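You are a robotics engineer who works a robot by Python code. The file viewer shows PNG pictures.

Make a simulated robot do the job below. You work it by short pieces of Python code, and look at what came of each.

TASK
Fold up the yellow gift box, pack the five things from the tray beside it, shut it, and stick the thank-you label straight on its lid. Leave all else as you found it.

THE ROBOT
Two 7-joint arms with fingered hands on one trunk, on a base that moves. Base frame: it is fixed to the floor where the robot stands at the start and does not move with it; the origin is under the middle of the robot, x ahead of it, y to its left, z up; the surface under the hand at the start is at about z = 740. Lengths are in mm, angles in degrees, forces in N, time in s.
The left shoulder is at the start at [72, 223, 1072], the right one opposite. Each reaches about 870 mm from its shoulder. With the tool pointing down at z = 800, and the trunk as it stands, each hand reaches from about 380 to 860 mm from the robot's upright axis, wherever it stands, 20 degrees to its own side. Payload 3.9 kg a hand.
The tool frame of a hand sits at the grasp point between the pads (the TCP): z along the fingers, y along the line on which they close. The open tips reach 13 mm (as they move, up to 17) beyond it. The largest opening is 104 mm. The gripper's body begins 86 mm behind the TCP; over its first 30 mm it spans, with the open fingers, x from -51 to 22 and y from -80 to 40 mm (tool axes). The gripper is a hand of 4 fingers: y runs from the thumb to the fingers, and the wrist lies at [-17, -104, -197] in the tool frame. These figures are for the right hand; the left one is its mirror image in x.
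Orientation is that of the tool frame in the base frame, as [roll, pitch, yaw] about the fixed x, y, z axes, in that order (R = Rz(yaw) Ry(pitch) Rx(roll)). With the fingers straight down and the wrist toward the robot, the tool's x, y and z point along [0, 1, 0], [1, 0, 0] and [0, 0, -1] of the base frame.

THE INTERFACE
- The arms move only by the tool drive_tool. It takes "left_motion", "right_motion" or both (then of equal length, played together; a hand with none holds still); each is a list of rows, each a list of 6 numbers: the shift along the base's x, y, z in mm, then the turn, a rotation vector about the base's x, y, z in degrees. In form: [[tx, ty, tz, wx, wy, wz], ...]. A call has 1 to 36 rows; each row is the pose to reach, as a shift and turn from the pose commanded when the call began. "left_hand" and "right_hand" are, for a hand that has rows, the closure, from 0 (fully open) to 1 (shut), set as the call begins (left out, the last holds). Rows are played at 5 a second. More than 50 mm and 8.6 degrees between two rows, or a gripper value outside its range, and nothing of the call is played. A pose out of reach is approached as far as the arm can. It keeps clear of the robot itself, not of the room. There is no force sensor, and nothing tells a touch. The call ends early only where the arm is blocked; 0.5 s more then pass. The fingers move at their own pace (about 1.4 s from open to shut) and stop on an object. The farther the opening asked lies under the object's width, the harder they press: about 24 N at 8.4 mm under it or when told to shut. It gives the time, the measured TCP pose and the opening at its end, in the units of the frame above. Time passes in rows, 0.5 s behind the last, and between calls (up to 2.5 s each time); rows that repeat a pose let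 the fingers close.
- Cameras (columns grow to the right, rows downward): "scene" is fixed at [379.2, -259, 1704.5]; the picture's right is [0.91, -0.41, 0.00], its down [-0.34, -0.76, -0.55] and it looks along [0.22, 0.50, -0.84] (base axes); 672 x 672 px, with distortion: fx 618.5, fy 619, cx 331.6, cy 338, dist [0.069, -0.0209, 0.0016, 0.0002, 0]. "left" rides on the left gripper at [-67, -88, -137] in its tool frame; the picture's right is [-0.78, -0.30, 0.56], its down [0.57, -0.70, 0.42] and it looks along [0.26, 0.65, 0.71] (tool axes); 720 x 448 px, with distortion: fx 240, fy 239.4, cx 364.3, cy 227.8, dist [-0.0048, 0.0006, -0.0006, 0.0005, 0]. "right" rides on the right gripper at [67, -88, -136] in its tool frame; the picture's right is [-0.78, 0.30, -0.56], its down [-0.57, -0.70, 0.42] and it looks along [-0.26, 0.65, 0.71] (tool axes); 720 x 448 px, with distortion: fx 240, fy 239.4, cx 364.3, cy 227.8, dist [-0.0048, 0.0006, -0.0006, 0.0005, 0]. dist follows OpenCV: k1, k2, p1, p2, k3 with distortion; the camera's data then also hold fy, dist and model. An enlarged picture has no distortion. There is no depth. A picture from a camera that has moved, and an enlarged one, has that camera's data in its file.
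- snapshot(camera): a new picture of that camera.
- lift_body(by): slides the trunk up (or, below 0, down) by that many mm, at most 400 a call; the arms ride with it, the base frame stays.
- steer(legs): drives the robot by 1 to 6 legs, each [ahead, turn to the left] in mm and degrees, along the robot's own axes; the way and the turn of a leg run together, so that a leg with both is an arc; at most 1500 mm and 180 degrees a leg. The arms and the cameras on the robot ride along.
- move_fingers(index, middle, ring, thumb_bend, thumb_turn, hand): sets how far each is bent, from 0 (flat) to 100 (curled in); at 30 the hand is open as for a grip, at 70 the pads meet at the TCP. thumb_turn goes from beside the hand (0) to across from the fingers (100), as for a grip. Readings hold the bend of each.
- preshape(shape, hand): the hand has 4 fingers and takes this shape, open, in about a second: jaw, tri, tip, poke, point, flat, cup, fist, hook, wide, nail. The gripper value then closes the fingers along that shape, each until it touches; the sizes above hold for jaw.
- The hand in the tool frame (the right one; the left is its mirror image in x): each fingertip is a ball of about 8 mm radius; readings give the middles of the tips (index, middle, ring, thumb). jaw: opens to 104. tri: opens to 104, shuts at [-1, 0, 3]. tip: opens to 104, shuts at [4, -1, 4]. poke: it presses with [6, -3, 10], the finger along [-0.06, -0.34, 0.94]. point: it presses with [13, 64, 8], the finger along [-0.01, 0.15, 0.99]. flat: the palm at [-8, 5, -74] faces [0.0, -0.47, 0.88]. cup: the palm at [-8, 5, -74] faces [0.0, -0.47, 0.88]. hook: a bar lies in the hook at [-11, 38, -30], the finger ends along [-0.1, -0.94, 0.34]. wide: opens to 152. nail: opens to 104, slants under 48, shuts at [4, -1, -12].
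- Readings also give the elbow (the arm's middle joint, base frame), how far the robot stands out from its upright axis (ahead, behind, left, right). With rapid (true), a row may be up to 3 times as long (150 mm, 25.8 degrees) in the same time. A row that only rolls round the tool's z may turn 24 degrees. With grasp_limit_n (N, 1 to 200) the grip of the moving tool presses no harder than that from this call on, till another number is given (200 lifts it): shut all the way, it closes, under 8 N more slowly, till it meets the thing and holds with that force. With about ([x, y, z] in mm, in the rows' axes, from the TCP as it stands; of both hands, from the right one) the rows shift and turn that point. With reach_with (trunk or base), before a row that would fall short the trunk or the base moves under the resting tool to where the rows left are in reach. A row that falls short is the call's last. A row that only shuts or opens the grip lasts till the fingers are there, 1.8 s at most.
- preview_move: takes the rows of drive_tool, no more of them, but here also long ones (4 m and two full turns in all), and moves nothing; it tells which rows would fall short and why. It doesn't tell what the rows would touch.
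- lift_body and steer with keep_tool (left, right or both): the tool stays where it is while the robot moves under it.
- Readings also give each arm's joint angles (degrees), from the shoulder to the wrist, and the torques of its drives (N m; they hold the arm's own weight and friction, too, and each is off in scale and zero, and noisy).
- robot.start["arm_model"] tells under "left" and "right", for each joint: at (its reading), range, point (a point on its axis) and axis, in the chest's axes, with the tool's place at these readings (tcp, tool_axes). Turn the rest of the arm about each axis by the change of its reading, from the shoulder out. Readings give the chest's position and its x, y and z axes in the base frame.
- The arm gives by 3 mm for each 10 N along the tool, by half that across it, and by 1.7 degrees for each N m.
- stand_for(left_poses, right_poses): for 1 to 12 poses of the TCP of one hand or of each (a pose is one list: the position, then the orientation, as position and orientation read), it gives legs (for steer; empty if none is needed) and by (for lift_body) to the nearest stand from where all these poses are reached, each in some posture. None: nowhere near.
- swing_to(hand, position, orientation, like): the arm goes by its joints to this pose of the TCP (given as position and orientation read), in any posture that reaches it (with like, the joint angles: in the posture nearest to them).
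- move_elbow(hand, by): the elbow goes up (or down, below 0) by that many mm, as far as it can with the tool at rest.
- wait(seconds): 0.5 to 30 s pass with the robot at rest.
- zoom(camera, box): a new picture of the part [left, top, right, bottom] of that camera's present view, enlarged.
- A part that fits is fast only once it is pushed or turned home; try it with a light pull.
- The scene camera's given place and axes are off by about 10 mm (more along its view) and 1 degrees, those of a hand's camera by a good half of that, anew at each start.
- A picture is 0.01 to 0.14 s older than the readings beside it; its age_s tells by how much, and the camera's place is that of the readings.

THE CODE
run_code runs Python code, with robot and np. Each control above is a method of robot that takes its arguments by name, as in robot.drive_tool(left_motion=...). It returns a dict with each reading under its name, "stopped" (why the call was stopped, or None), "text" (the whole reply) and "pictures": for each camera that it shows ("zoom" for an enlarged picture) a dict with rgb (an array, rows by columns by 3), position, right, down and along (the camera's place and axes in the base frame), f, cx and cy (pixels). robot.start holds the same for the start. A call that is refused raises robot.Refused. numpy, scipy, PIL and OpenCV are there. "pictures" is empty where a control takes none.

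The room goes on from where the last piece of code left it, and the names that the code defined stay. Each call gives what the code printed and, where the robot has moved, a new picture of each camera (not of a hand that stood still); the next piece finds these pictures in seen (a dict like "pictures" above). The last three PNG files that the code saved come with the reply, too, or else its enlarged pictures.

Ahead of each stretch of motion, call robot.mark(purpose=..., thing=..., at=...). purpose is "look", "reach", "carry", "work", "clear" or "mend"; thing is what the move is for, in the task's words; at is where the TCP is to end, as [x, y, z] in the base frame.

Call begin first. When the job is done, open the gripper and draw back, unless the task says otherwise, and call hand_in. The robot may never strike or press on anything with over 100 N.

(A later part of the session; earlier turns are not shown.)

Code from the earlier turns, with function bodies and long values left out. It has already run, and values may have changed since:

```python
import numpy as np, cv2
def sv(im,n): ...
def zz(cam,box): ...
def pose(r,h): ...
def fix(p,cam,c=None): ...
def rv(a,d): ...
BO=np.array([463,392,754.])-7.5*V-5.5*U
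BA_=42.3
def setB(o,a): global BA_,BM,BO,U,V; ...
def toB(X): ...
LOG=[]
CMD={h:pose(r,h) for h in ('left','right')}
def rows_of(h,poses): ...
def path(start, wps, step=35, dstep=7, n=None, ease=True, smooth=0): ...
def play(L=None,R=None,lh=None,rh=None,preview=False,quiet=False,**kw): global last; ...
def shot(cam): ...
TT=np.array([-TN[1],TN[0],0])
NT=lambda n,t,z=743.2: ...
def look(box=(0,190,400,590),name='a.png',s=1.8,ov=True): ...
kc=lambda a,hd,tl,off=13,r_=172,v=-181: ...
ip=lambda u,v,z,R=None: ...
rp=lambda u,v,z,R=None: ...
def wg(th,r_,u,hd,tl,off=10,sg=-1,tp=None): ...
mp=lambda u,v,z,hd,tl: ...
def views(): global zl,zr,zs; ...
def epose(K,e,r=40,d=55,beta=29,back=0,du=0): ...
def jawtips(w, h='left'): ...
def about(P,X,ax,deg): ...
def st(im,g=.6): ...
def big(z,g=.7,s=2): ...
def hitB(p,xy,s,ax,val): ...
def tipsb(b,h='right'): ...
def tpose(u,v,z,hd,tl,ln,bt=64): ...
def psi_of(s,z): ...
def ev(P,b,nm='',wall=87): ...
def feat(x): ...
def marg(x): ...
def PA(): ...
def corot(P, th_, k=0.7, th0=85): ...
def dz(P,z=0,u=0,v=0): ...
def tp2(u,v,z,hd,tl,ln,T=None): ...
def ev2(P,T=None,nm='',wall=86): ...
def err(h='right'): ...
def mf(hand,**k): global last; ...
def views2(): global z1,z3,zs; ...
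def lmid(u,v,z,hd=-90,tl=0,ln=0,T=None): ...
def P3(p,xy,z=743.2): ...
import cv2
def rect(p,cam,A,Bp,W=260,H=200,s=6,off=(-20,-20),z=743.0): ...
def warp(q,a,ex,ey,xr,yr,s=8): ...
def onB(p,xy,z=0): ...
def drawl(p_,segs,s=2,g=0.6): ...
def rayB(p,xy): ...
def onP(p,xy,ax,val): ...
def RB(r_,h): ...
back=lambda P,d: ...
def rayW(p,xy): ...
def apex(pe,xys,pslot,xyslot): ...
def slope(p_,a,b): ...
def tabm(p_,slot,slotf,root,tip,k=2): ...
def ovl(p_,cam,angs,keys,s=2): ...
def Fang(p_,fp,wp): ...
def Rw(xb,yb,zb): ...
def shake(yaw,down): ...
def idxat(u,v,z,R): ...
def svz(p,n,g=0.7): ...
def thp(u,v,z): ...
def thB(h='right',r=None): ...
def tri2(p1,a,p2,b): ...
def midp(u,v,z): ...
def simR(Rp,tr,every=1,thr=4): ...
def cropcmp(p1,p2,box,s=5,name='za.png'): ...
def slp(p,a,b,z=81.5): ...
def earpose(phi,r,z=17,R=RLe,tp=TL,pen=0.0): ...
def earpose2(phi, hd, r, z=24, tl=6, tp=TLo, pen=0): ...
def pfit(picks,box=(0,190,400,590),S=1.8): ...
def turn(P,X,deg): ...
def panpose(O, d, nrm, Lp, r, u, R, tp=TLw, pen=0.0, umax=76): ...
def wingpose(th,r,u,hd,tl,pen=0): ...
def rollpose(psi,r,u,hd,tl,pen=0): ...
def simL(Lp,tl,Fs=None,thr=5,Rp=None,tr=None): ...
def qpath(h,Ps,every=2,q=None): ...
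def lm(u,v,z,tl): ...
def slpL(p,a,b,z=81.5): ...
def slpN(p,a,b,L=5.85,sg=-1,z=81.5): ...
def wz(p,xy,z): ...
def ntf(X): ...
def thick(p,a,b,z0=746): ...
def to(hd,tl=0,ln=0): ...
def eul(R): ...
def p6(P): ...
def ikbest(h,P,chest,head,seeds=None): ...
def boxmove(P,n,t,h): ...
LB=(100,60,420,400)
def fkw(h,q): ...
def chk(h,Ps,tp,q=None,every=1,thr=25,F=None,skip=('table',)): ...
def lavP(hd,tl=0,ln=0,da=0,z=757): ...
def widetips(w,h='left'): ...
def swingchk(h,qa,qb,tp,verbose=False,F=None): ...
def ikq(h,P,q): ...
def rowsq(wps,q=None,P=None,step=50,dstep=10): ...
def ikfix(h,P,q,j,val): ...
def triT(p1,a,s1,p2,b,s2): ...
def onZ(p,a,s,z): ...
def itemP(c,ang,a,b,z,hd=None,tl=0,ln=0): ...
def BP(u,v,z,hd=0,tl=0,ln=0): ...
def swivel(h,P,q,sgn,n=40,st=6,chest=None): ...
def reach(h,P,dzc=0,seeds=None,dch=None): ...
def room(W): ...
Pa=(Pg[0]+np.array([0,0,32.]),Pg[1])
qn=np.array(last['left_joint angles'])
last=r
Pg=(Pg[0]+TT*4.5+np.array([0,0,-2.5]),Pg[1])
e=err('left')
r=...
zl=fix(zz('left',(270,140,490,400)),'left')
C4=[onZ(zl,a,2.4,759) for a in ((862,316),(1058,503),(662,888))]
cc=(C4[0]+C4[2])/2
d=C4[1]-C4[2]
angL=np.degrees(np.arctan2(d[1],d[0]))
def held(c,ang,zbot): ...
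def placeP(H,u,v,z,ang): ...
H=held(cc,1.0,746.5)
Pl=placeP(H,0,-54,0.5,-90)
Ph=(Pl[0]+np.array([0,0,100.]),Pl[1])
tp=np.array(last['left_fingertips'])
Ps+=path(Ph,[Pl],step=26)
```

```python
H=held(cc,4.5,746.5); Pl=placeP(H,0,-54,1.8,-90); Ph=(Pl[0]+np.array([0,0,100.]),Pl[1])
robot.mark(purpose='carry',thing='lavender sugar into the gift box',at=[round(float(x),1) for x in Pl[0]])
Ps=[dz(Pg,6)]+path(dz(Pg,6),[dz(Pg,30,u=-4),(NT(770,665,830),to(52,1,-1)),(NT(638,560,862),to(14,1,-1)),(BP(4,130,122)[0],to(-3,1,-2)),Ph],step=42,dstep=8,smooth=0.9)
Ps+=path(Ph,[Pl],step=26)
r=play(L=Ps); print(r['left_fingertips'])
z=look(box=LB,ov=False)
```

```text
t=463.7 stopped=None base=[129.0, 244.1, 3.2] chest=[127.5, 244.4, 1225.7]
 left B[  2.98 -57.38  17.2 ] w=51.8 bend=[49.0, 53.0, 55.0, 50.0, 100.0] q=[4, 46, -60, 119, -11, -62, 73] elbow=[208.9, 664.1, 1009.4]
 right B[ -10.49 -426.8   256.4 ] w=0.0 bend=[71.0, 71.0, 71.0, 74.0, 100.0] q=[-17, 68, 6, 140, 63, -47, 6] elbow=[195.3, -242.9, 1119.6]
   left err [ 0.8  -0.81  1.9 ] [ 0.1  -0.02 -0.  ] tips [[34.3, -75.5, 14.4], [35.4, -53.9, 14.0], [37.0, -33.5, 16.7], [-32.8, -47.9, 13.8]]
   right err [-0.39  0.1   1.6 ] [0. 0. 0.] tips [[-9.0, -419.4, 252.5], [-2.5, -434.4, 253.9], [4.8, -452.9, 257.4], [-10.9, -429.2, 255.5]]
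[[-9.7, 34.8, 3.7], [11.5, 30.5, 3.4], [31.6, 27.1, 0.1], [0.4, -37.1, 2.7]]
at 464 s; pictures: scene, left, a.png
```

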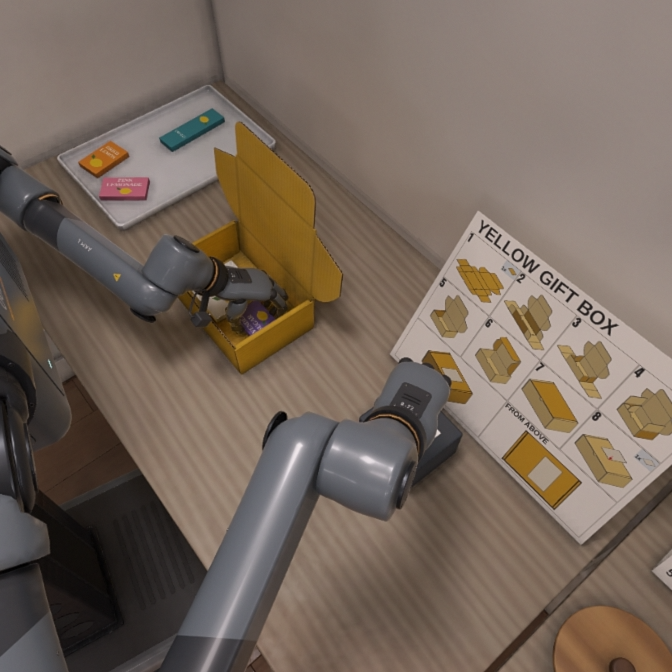

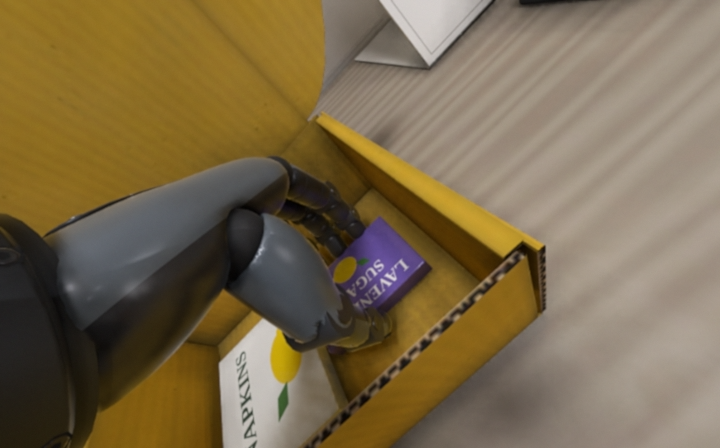

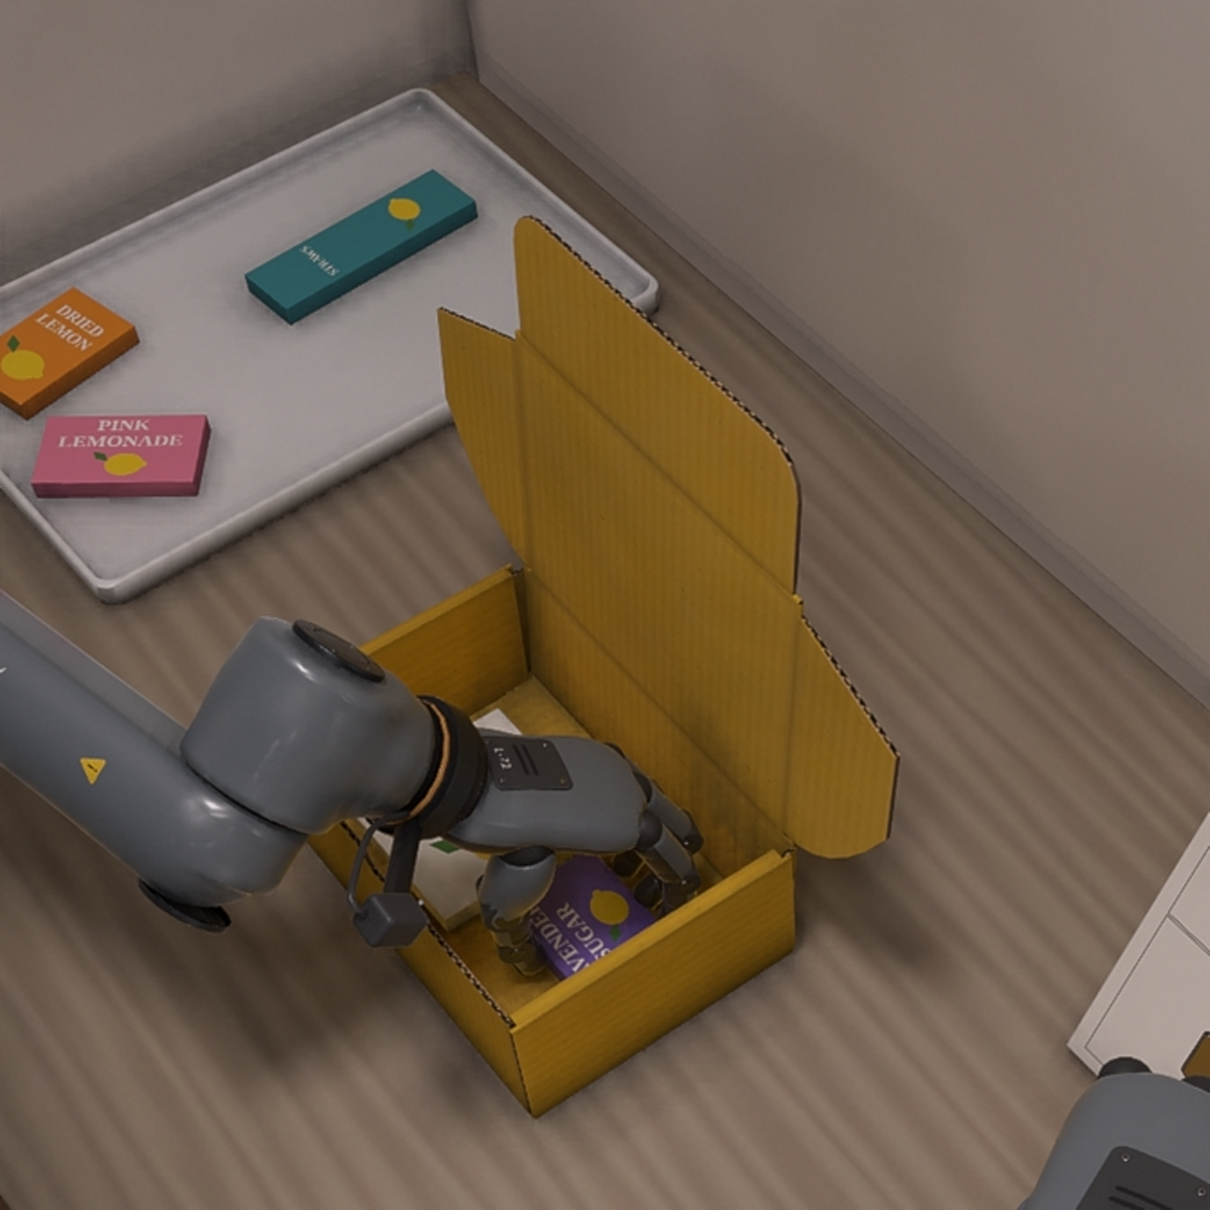

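```python
def release_and_go(c,wps,c2=None,check=True):
    Pl=CMD['left']; P1=(Pl[0]+np.array([0,0,1.5]),Pl[1])
    r=play(L=[P1],lh=c,quiet=True); print('open',r['left_width'])
    up=(np.r_[Pl[0][:2],BO[2]+116],Pl[1])
    Ps=[dz(P1,5)]+path(dz(P1,5),[up]+wps,step=42,dstep=8,smooth=0.8)
    if check: chk('left',Ps,np.array(r['left_fingertips']),every=3,thr=15)
    return Ps
cP=(593,696); aP=-37.7
Pg=itemP(cP,aP,0,0,760,hd=aP+90,tl=1); Pg=(Pg[0]-Pg[1][:,0]*8,Pg[1]); Pa=dz(Pg,32)
robot.mark(purpose='clear',thing='lavender sugar',at=[round(float(x),1) for x in BP(2,-56,116)[0]])
Ps=release_and_go(0.49,[(BP(2,135,118)[0],to(15,1)),(NT(600,620,835),to(42,1)),Pa])
robot.mark(purpose='reach',thing='pink lemonade pack in the tray',at=[round(float(x),1) for x in Pg[0]])
r=play(L=Ps)
zl=fix(zz('left',(270,140,490,400)),'left'); sv(cv2.resize(zl['rgb'],None,fx=2.4,fy=2.4,interpolation=cv2.INTER_CUBIC),'a.png')
```

```text
open 55.1
0 [4, 47, -59, 120, -10, -62, 73] e0 wallL 272(elbow) wallB 290(ringP) low 13(midT) [('base/midT', 10.5), ('base/thT', 10.8), ('base/idxT', 11.0), ('base/ringT', 13.8)]
3 [5, 53, -54, 134, -2, -73, 69] e0 wallL 253(elbow) wallB 290(ringP) low 96(midT) []
6 [-12, 64, -38, 141, -2, -73, 81] e0 wallL 203(elbow) wallB 293(midP) low 108(midT) []
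9 [-34, 69, -16, 139, 1, -68, 91] e0 wallL 182(elbow) wallB 302(idxP) low 101(thT) []
12 [-47, 65, 0, 129, 5, -63, 94] e0 wallL 187(elbow) wallB 316(idxP) low 82(thT) []
15 [-44, 61, -1, 116, 7, -59, 97] e0 wallL 158(ringP) wallB 323(idxP) low 40(thT) []
t=468.0 stopped=None base=[129.0, 244.1, 3.2] chest=[126.8, 246.0, 1226.9]
 left B[-14.55 398.16  48.8 ] w=78.3 bend=[40.0, 40.0, 40.0, 40.0, 99.0] q=[-45, 66, -2, 116, 8, -58, 102] elbow=[44.7, 713.8, 1148.7]
 right B[ -10.37 -426.73  256.4 ] w=0.0 bend=[71.0, 71.0, 71.0, 74.0, 100.0] q=[-17, 67, 5, 140, 62, -47, 6] elbow=[196.9, -241.1, 1119.4]
   left err [-0.88  2.05  0.  ] [-0.1  0.2  0.3] tips [[22.5, 427.8, 45.2], [6.2, 442.3, 46.5], [-14.2, 455.6, 49.2], [-42.8, 360.8, 45.2]]
   right err [-0.27  0.17  1.6 ] [0. 0. 0.] tips [[-8.9, -419.4, 252.5], [-2.4, -434.3, 253.9], [4.9, -452.9, 257.4], [-10.8, -429.1, 255.5]]
at 468 s; pictures: scene, left, a.png
```

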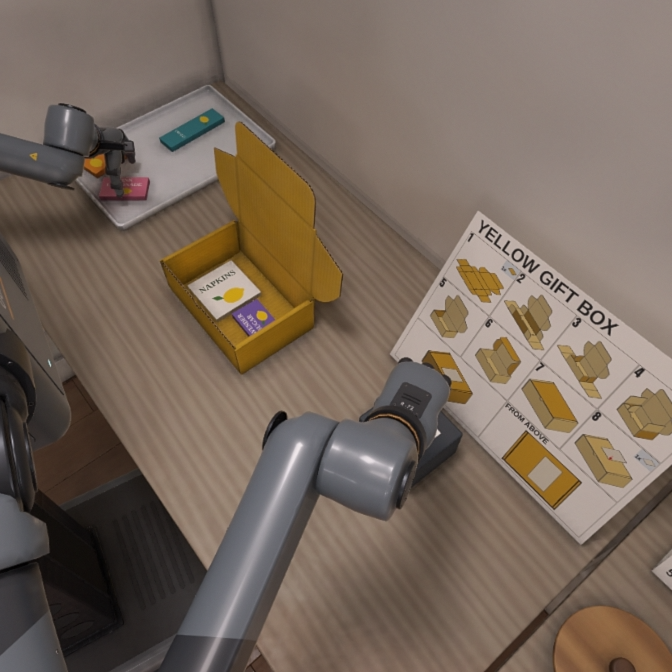

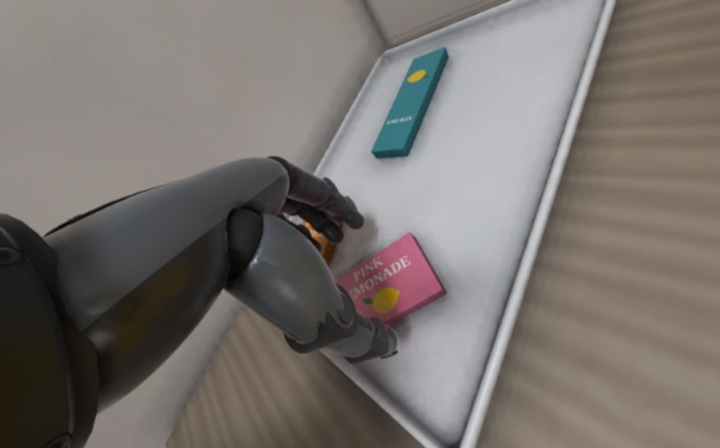

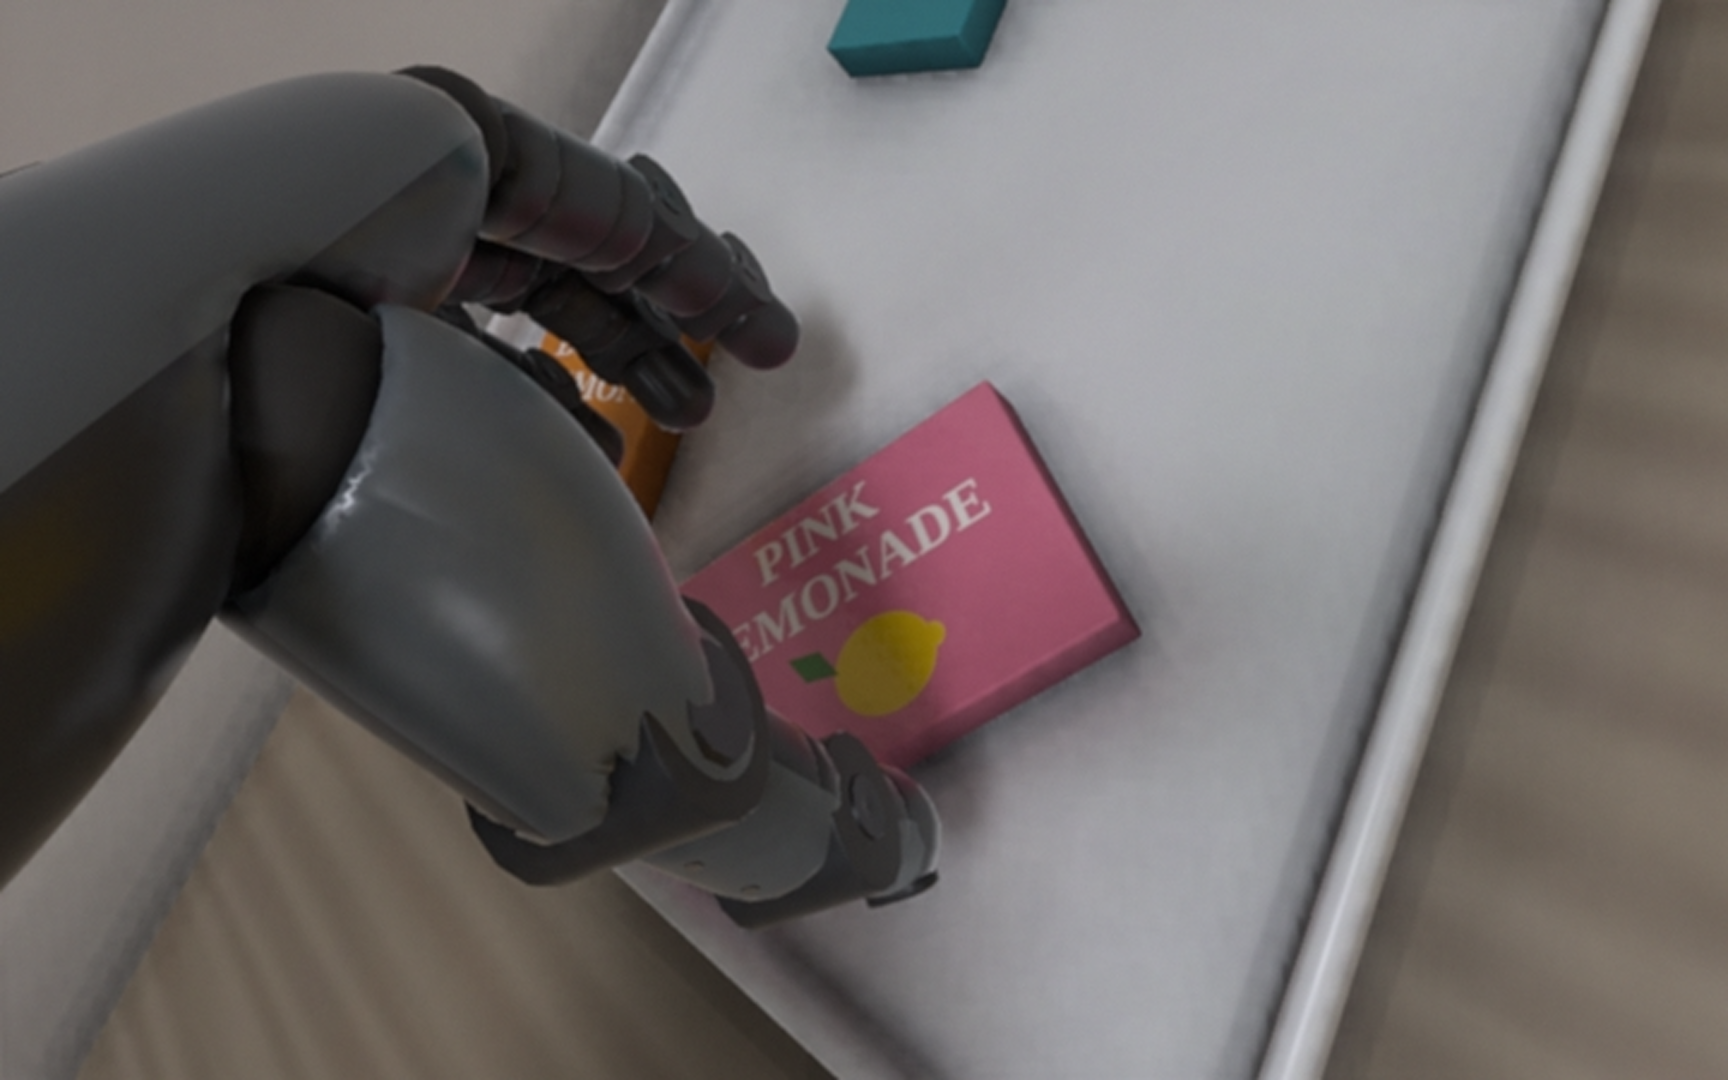

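```python
A_,B_,C_,D_=[onZ(zl,a,2.4,759) for a in ((987,379),(1122,617),(684,583),(880,757))]; print(A_,B_,C_,D_)
d=A_-C_; aP2=np.degrees(np.arctan2(d[1],d[0])); d=B_-D_; print(aP2,np.degrees(np.arctan2(d[1],d[0])),np.linalg.norm(A_-B_))
aP=(aP2+np.degrees(np.arctan2(d[1],d[0])))/2
cP=(A_+B_)/2-47*np.array([np.cos(np.radians(aP)),np.sin(np.radians(aP))]); print(cP,aP)
lc=shot('left'); zst=fix(zz('left',(350,30,470,170)),'left'); sv(cv2.resize(zst['rgb'],None,fx=2,fy=2,interpolation=cv2.INTER_CUBIC),'b.png')
if np.linalg.norm(cP-np.array([593,696]))<7:
    Pg=itemP(cP,aP,0,0,759.5,hd=aP+90,tl=1); Pg=(Pg[0]-Pg[1][:,0]*8,Pg[1])
    r=play(L=path(CMD['left'],[Pg],step=11,n=5),quiet=True); print(err('left'))
    r=play(L=[Pg],lh=0.72,grasp_limit_n=8); print(r['left_fingertips'])
zl=fix(zz('left',(270,140,490,400)),'left'); sv(cv2.resize(zl['rgb'],None,fx=2.4,fy=2.4,interpolation=cv2.INTER_CUBIC),'a.png')
```

```text
[649.2 689.3] [615.6 645.3] [584.2 740. ] [575.6 675.9]
-37.95423087513254 -37.41598861857789 55.362080885747076
[595.21 696.03] -37.68510974685522
(array([-1.35, -0.08,  1.3 ]), np.float64(0.36247341488834617))
t=470.5 stopped=None base=[129.0, 244.1, 3.2] chest=[126.6, 245.9, 1226.9]
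 left B[-12.96 395.9   17.7 ] w=51.7 bend=[50.0, 50.0, 51.0, 50.0, 100.0] q=[-40, 63, -8, 110, 5, -56, 103] elbow=[48.1, 709.7, 1122.2]
 right B[ -10.58 -426.78  256.5 ] w=0.0 bend=[71.0, 71.0, 71.0, 74.0, 100.0] q=[-17, 67, 5, 140, 62, -47, 6] elbow=[196.9, -241.1, 1119.4]
   left err [-1.49 -0.24  1.4 ] [-0.1   0.2   0.29] tips [[14.9, 415.8, 14.6], [-1.6, 429.1, 13.8], [-18.9, 441.5, 18.2], [-33.7, 367.9, 14.9]]
   right err [-0.48  0.12  1.7 ] [0. 0. 0.] tips [[-9.1, -419.4, 252.6], [-2.6, -434.4, 254.0], [4.7, -452.9, 257.5], [-11.0, -429.1, 255.6]]
[[-10.0, 32.7, 3.5], [11.1, 33.2, 4.4], [32.4, 32.6, 0.0], [-0.5, -34.9, 2.3]]
at 470 s; pictures: scene, left, b.png, a.png
```

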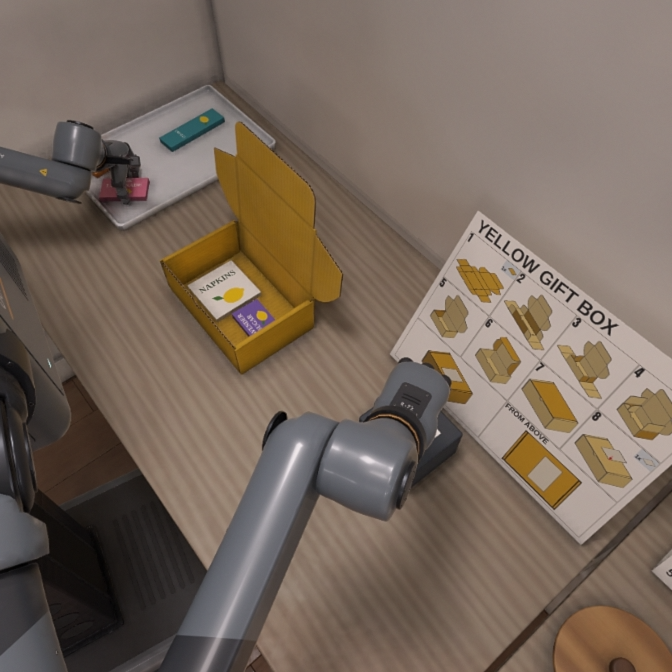

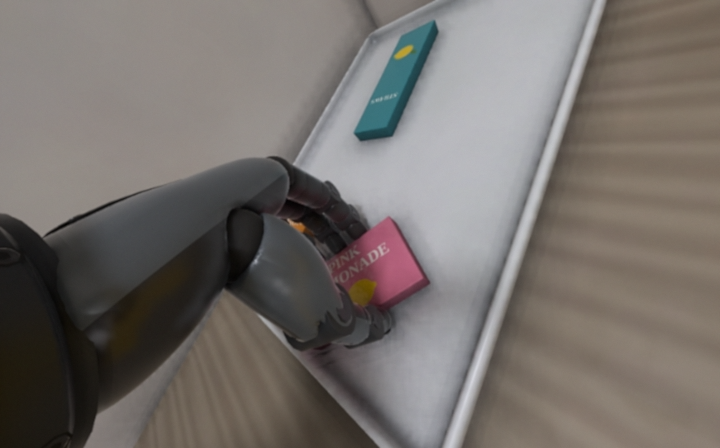

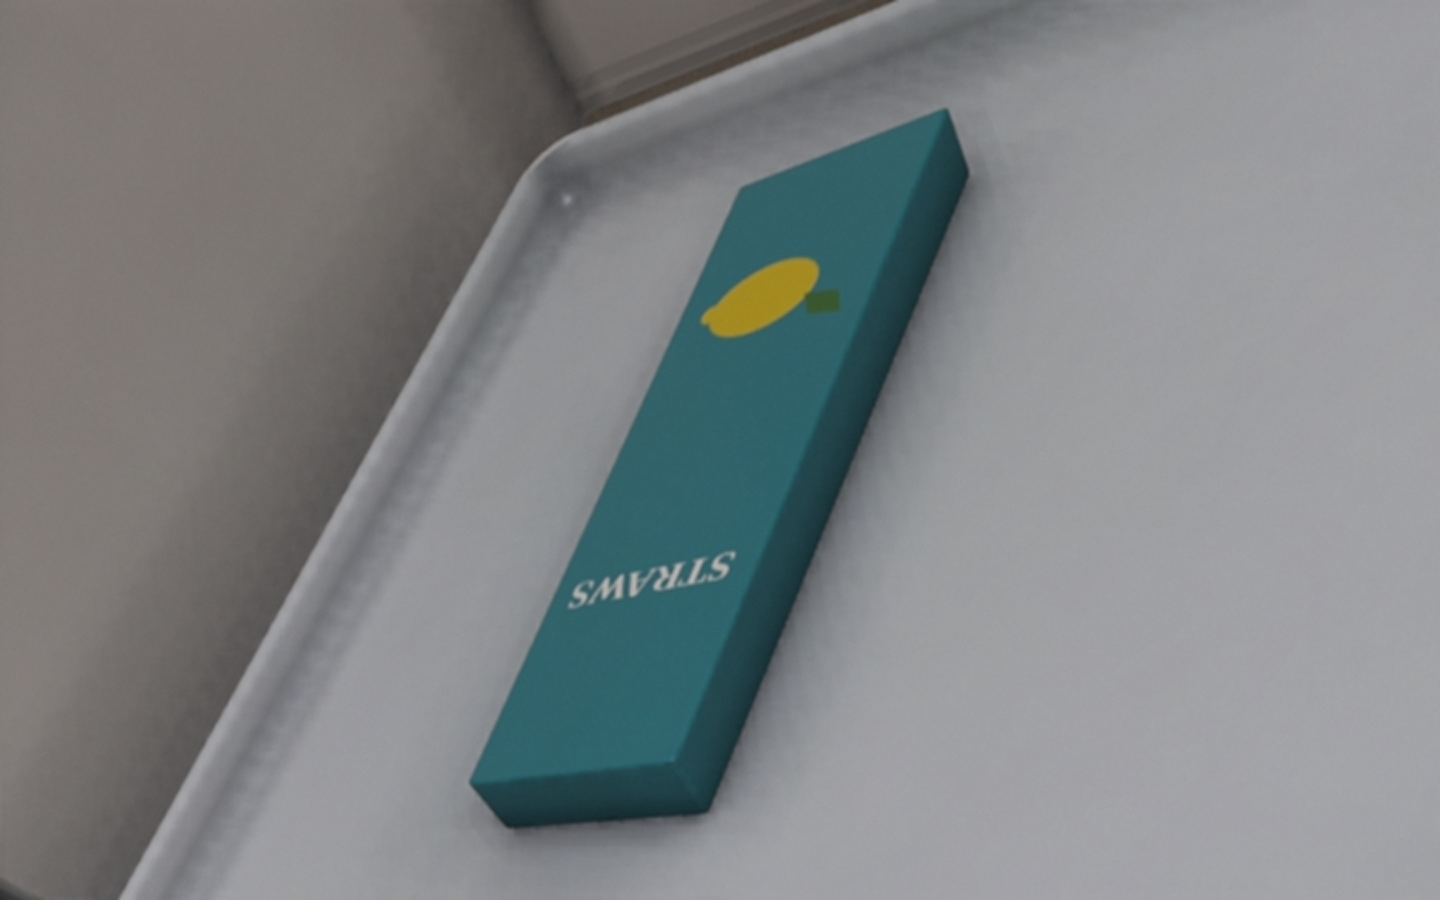

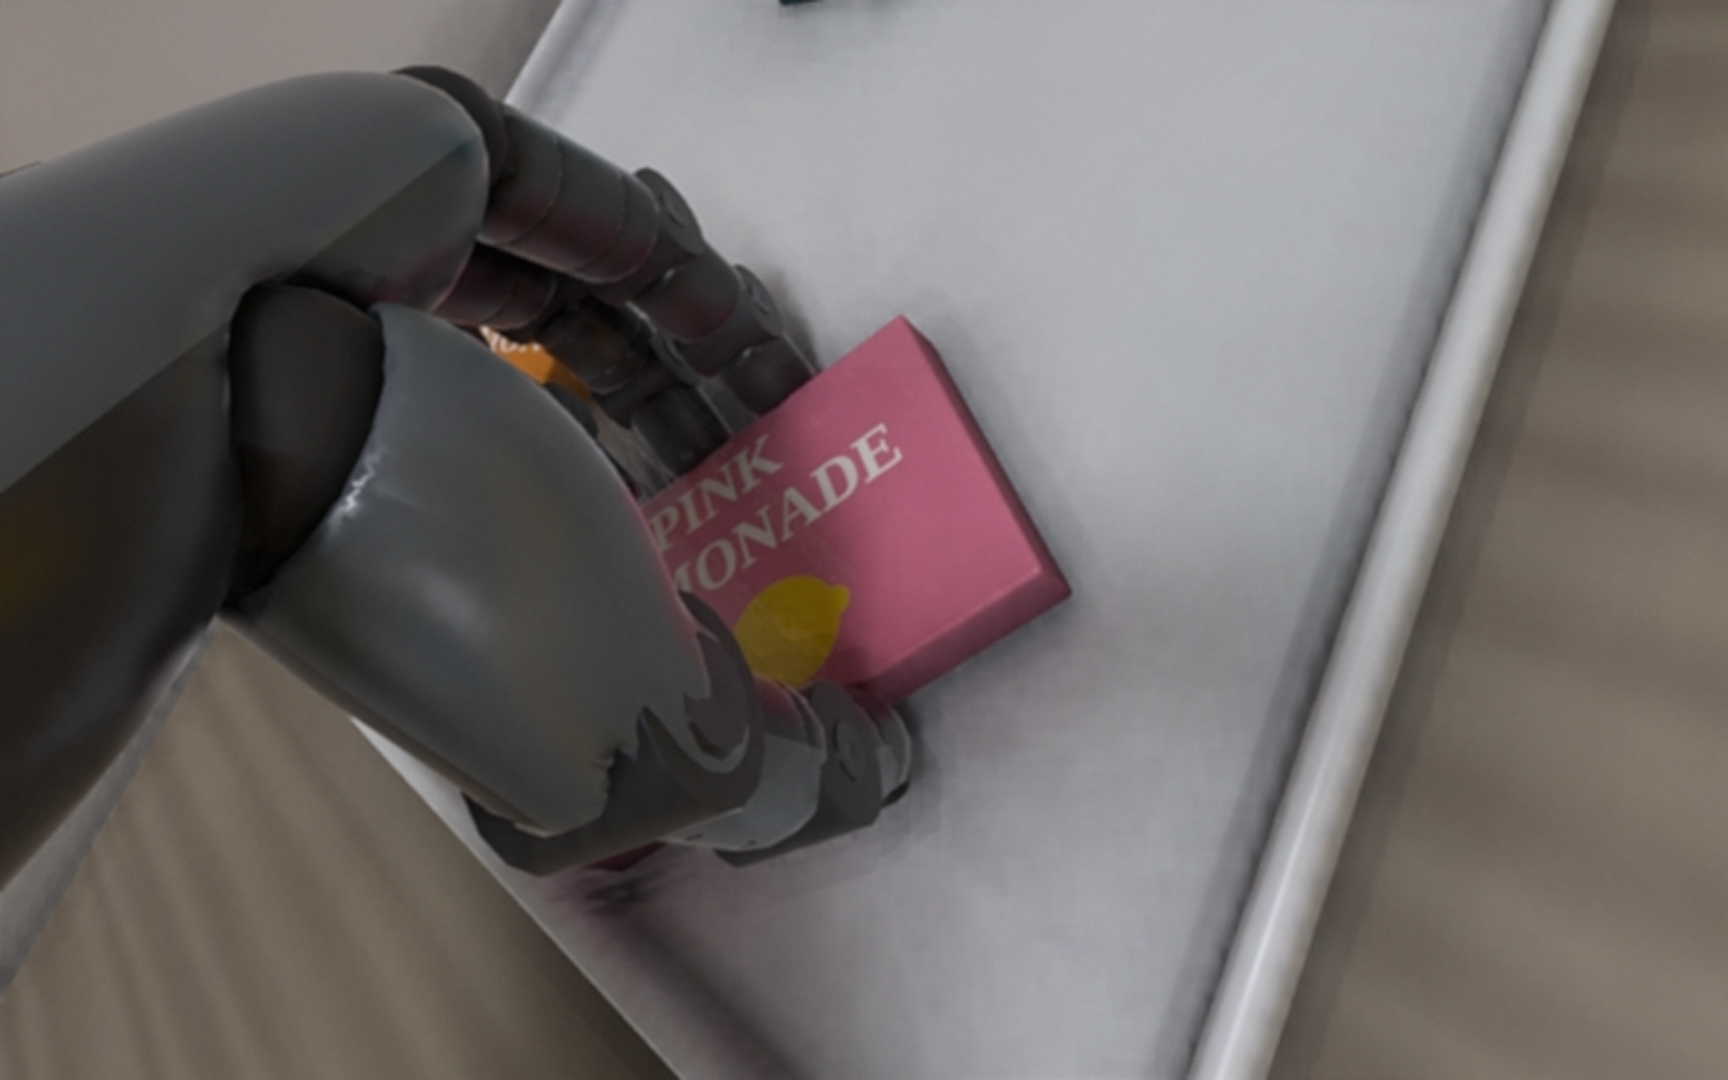

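```python
S4=[onZ(zst,a,2,760) for a in ((470,782),(741,187),(946,107),(675,763))]; print(S4)
H=held(cP+np.array([-0.5,-0.5]),aP,746.5); Pl=placeP(H,-2,50,13.5,-90); Ph=(np.r_[Pl[0][:2],BO[2]+114],Pl[1]); print(toB(Pl[0]))
tp=np.array(last['left_fingertips'])
Ps=[dz(Pg,6)]+path(dz(Pg,6),[dz(Pg,35),(NT(608,560,858),to(25,1)),(BP(-1,140,118)[0],to(6,1)),Ph],step=42,dstep=8,smooth=0.9)
Ps+=path(Ph,[Pl],step=26)
chk('left',Ps,tp,every=2,thr=15)
pv=robot.preview_move(left_motion=rows_of('left',Ps))['text']; print(pv[:200])
if 'every row is in reach' in pv:
    robot.mark(purpose='carry',thing='pink lemonade pack into the gift box',at=[round(float(x),1) for x in Pl[0]])
    r=play(L=Ps)
z=look(box=LB,ov=False)
```

```text
[array([730.8, 784.4]), array([879.5, 798. ]), array([883.1, 754. ]), array([734. , 739.6])]
[-2.41 42.94 27.9 ]
0 [-40, 63, -7, 111, 5, -56, 103] e0 wallL 157(ringP) wallB 321(idxP) low 13(midT) []
2 [-45, 66, -2, 119, 7, -58, 100] e0 wallL 179(ringP) wallB 318(idxP) low 50(midT) []
4 [-50, 71, 0, 130, 6, -56, 94] e0 wallL 175(elbow) wallB 309(idxP) low 88(midT) []
6 [-45, 76, -7, 138, 3, -57, 90] e0 wallL 169(elbow) wallB 304(midP) low 107(midT) []
8 [-28, 75, -24, 141, 1, -61, 84] e0 wallL 174(elbow) wallB 297(midP) low 108(midT) []
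10 [-11, 63, -40, 140, -3, -73, 78] e0 wallL 205(elbow) wallB 296(midP) low 105(midT) []
12 [-8, 60, -44, 138, -5, -74, 77] e0 wallL 216(elbow) wallB 296(midP) low 94(midT) []
14 [-9, 57, -47, 130, -10, -68, 79] e0 wallL 225(elbow) wallB 296(midP) low 49(midT) []
16 [-9, 55, -49, 125, -13, -64, 81] e0 wallL 232(elbow) wallB 296(midP) low 18(midT) []
every row is in reach
left fingertips at the last pose, as now bent (base frame): [[542.0, 478.0, 768.0], [537.0, 498.0, 768.0], [532.0, 518.0, 772.0], [474.0, 470.0, 768.0]]
t=474.2 stopped=None base=[129.0, 244.1, 3.2] chest=[128.0, 244.7, 1226.3]
 left B[-2.34 42.42 26.4 ] w=50.3 bend=[51.0, 51.0, 51.0, 50.0, 100.0] q=[-7, 57, -51, 125, -12, -65, 83] elbow=[159.0, 698.8, 1048.8]
 right B[ -10.41 -426.93  256.2 ] w=0.0 bend=[71.0, 71.0, 71.0, 74.0, 100.0] q=[-17, 68, 6, 140, 63, -47, 6] elbow=[195.8, -242.4, 1116.3]
   left err [ 0.07 -0.52 -1.5 ] [0.2  0.3  0.32] tips [[29.1, 32.4, 22.7], [30.8, 53.9, 22.3], [29.3, 73.9, 26.5], [-37.2, 41.6, 23.8]]
   right err [-0.32 -0.02  1.4 ] [0. 0. 0.] tips [[-8.9, -419.6, 252.3], [-2.5, -434.5, 253.7], [4.8, -453.1, 257.2], [-10.9, -429.3, 255.3]]
at 474 s; pictures: scene, left, a.png
```

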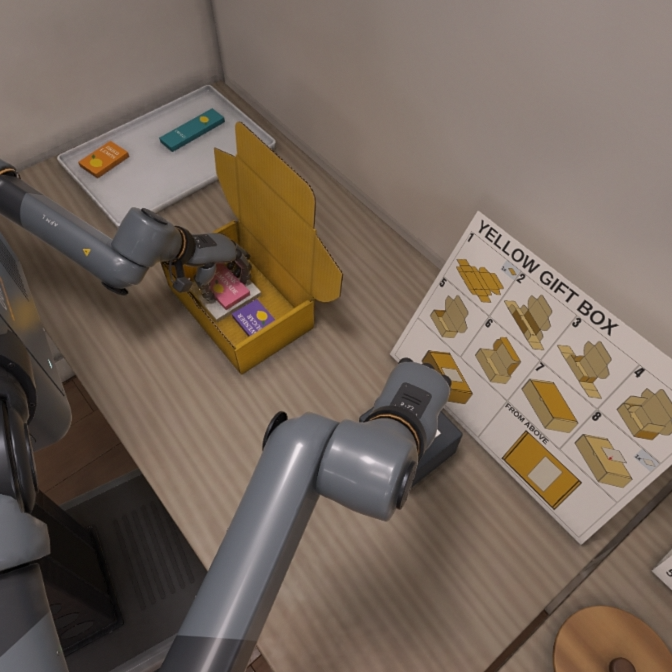

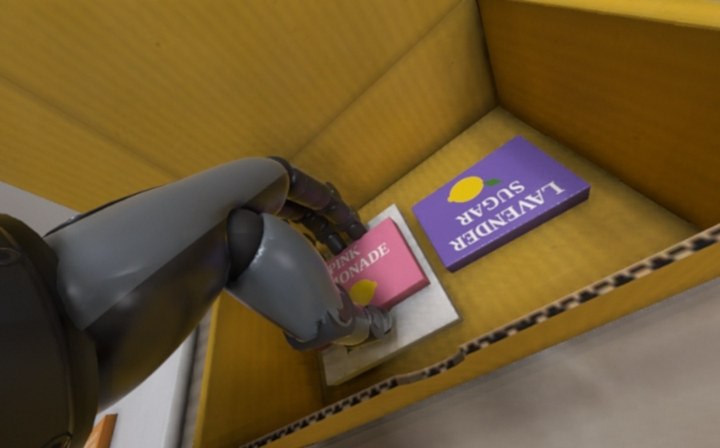

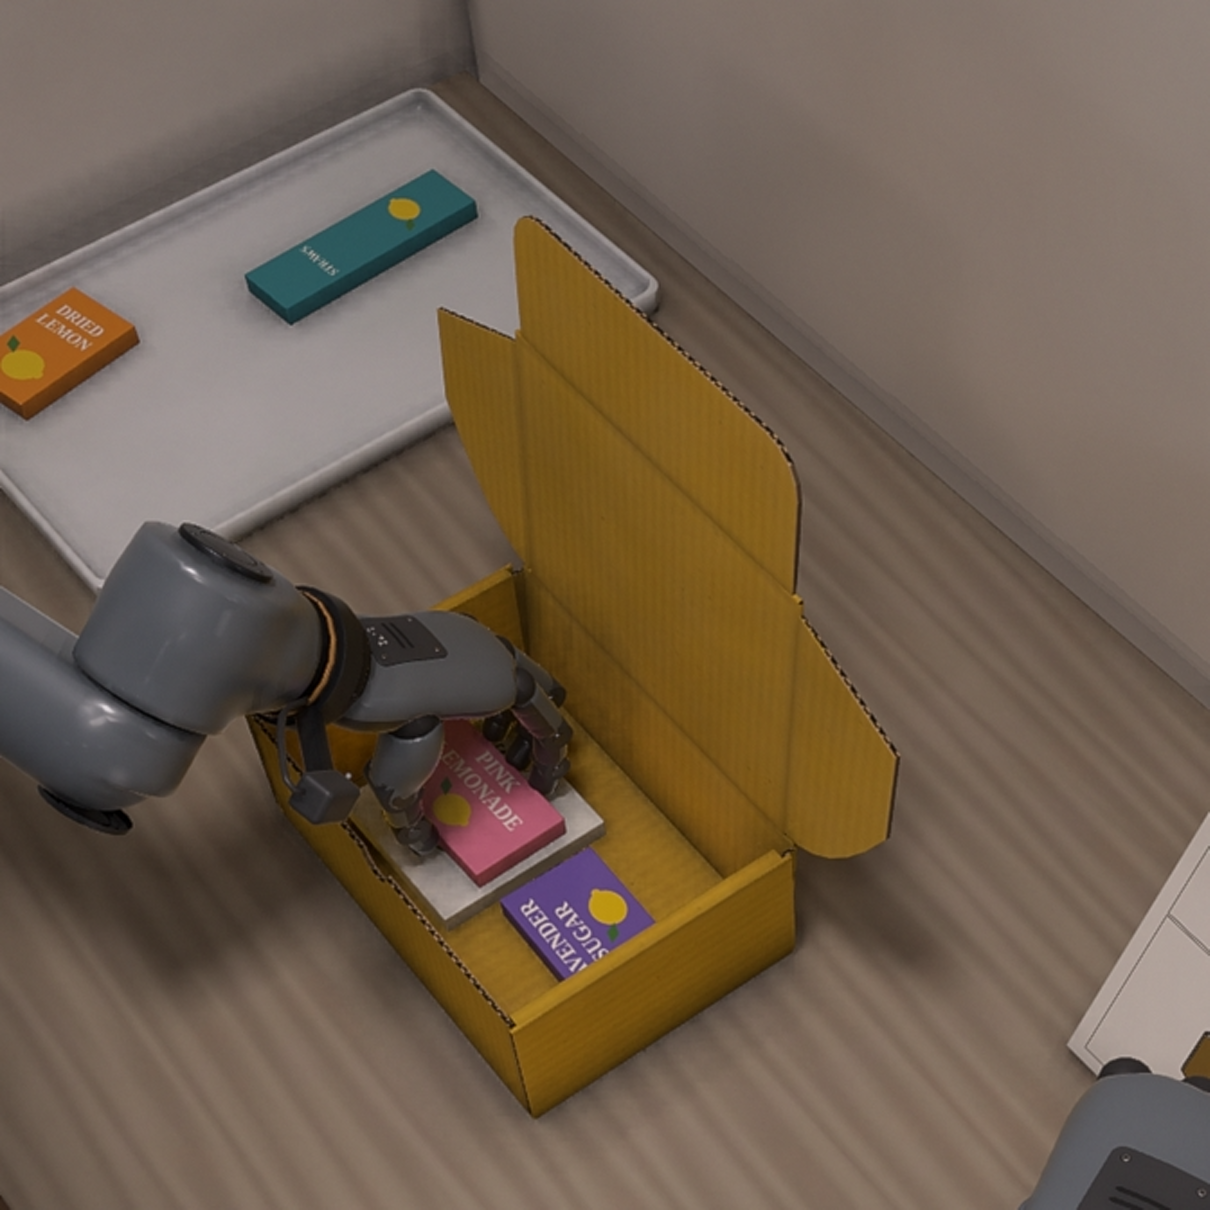

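```python
def release_and_go(c,wps,check=True):
    Pl=CMD['left']
    r=play(L=[Pl],lh=c,quiet=True); print('open',r['left_width'])
    up=(np.r_[Pl[0][:2],BO[2]+116],Pl[1])
    Ps=[dz(Pl,6)]+path(dz(Pl,6),[up]+wps,step=42,dstep=8.3,smooth=0.8)
    if check: chk('left',Ps,np.array(r['left_fingertips']),every=3,thr=15)
    return Ps
cM=(603.8,804); aM=12.6
Pg=itemP(cM,aM,0,0,760,hd=aM+90,tl=1); Pg=(Pg[0]-Pg[1][:,0]*8,Pg[1]); Pa=dz(Pg,32)
robot.mark(purpose='clear',thing='pink lemonade pack',at=[round(float(x),1) for x in BP(-2,43,116)[0]])
Ps=release_and_go(0.49,[(BP(-3,145,118)[0],to(18,1)),(NT(608,680,845),to(70,1)),Pa])
pv=robot.preview_move(left_motion=rows_of('left',Ps))['text']; print(pv[:200])
if 'every row is in reach' in pv:
    robot.mark(purpose='reach',thing='dried lemon pack in the tray',at=[round(float(x),1) for x in Pg[0]])
    r=play(L=Ps)
zl=fix(zz('left',(270,140,490,400)),'left'); sv(cv2.resize(zl['rgb'],None,fx=2.4,fy=2.4,interpolation=cv2.INTER_CUBIC),'a.png')
```

```text
open 78.9
0 [-7, 58, -51, 126, -12, -65, 83] e0 wallL 226(elbow) wallB 291(midP) low 24(thT) []
3 [-9, 65, -43, 140, -3, -72, 81] e0 wallL 204(elbow) wallB 291(midP) low 100(thT) []
6 [-28, 71, -23, 141, 0, -72, 94] e0 wallL 180(elbow) wallB 298(idxM) low 107(thT) []
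9 [-39, 67, -7, 134, 6, -76, 102] e0 wallL 183(elbow) wallB 307(idxM) low 100(thT) []
12 [-38, 63, 2, 123, 15, -81, 107] e0 wallL 168(ringM) wallB 307(cam) low 90(thT) []
15 [-27, 59, 1, 103, 21, -86, 114] e0 wallL 81(midP) wallB 262(cam) low 54(thT) []
17 [-21, 58, 0, 93, 23, -86, 117] e0 wallL 48(midP) wallB 247(cam) low 39(thT) []
every row is in reach
left fingertips at the last pose, as now bent (base frame): [[382.0, 979.0, 789.0], [362.0, 969.0, 789.0], [342.0, 958.0, 794.0], [415.0, 890.0, 789.0]]
t=479.7 stopped=None base=[129.0, 244.0, 3.2] chest=[127.6, 244.7, 1226.4]
 left B[ -3.36 509.65  49.5 ] w=79.0 bend=[40.0, 40.0, 41.0, 40.0, 99.0] q=[-22, 60, -1, 94, 25, -86, 119] elbow=[112.1, 714.8, 1089.6]
 right B[ -10.58 -426.78  256.6 ] w=0.0 bend=[71.0, 71.0, 71.0, 74.0, 100.0] q=[-17, 68, 6, 140, 63, -47, 6] elbow=[195.8, -242.4, 1116.3]
   left err [-1.97 -1.09  0.7 ] [-0.14  0.17  0.2 ] tips [[-2.2, 556.6, 46.7], [-25.2, 553.5, 45.9], [-47.1, 546.7, 50.5], [6.8, 463.1, 45.6]]
   right err [-0.48  0.12  1.8 ] [-0.09 -0.04  0.  ] tips [[-9.1, -419.4, 252.7], [-2.6, -434.4, 254.1], [4.7, -452.9, 257.7], [-11.0, -429.1, 255.7]]
at 480 s; pictures: scene, left, a.png
```

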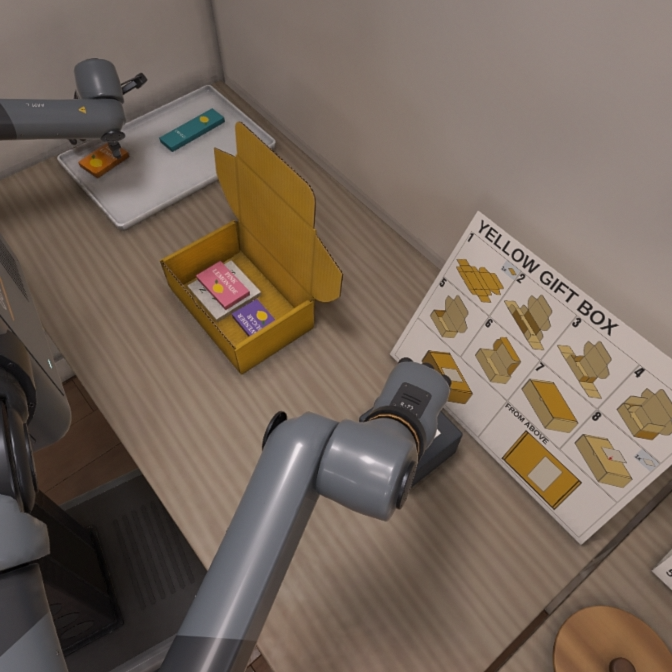

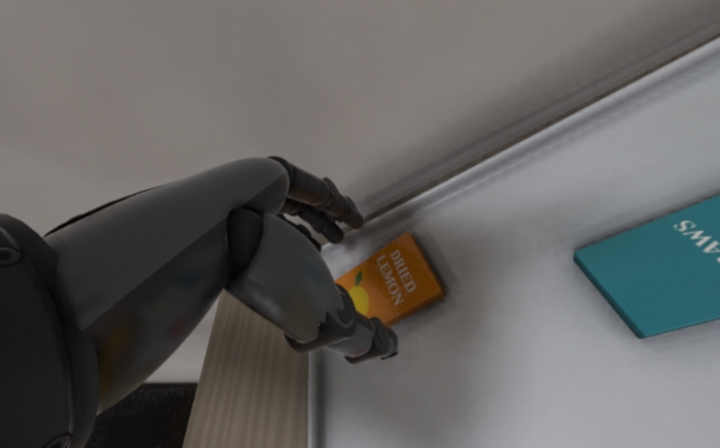

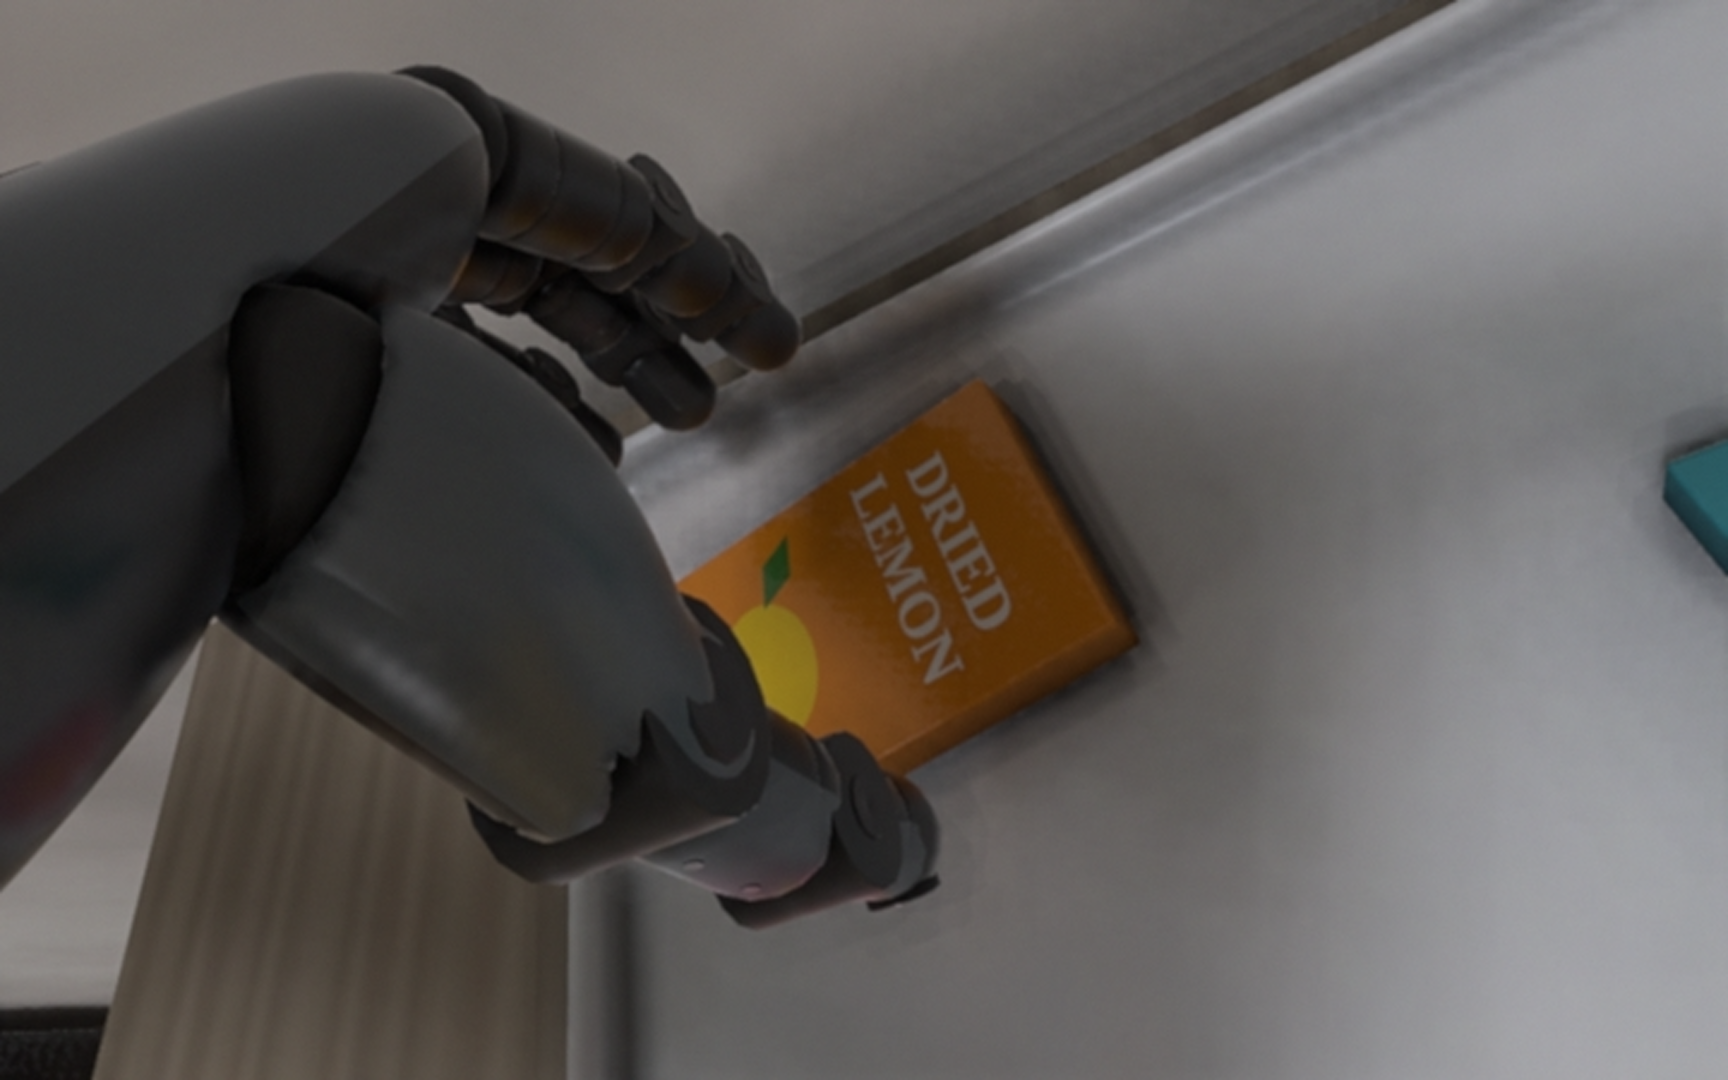

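```python
def meas(zl,pts,half,z=759.5):
    A_,B_,C_,D_=[onZ(zl,a,2.4,z) for a in pts]; d1=A_-C_; d2=B_-D_
    a=np.degrees(np.arctan2(d1[1],d1[0])+np.arctan2(d2[1],d2[0]))/2
    c=(A_+B_)/2-half*np.array([np.cos(np.radians(a)),np.sin(np.radians(a))]); print(A_,B_,c,a,np.linalg.norm(A_-B_)); return c,a
cM2,aM=meas(zl,((979,379),(1122,623),(678,583),(880,760)),45)
print('rim',[onZ(zl,a,2.4,759) for a in ((640,455),(1000,262))])
if np.linalg.norm(cM2-np.array(cM))<7:
    cM=cM2
    Pg=itemP(cM,aM,0,0,759.5,hd=aM+90,tl=1); Pg=(Pg[0]-Pg[1][:,0]*8,Pg[1])
    r=play(L=path(CMD['left'],[Pg],step=11,n=5),quiet=True); print(err('left'))
    r=play(L=[Pg],lh=0.72,grasp_limit_n=8); print(r['left_fingertips'])
```

```text
[642.9 841.3] [656.5 785.2] [605.73 803.67] 12.29541591810139 57.72495127758871
rim [array([550.1, 862.7]), array([653.8, 867.2])]
(array([-0.42,  0.04,  0.1 ]), np.float64(0.6205904956840621))
t=482.3 stopped=None base=[129.0, 244.0, 3.2] chest=[127.7, 244.8, 1226.4]
 left B[  0.13 510.41  16.6 ] w=53.1 bend=[50.0, 50.0, 51.0, 49.0, 100.0] q=[-18, 58, -6, 88, 23, -83, 119] elbow=[122.1, 708.9, 1070.9]
 right B[ -10.58 -426.78  256.5 ] w=0.0 bend=[71.0, 71.0, 71.0, 74.0, 100.0] q=[-17, 68, 6, 140, 63, -47, 6] elbow=[195.8, -242.4, 1116.3]
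   left err [-0.42  0.04  0.3 ] [-0.26  0.25  0.51] tips [[2.8, 545.4, 12.7], [-17.9, 541.3, 13.2], [-38.0, 534.8, 15.9], [7.1, 476.0, 13.0]]
   right err [-0.48  0.12  1.7 ] [0. 0. 0.] tips [[-9.1, -419.4, 252.6], [-2.6, -434.4, 254.0], [4.7, -452.9, 257.5], [-11.0, -429.1, 255.6]]
[[-10.4, 33.5, 4.3], [10.7, 34.1, 3.9], [31.8, 32.2, 1.3], [0.8, -35.2, 3.1]]
at 482 s; pictures: scene, left
```

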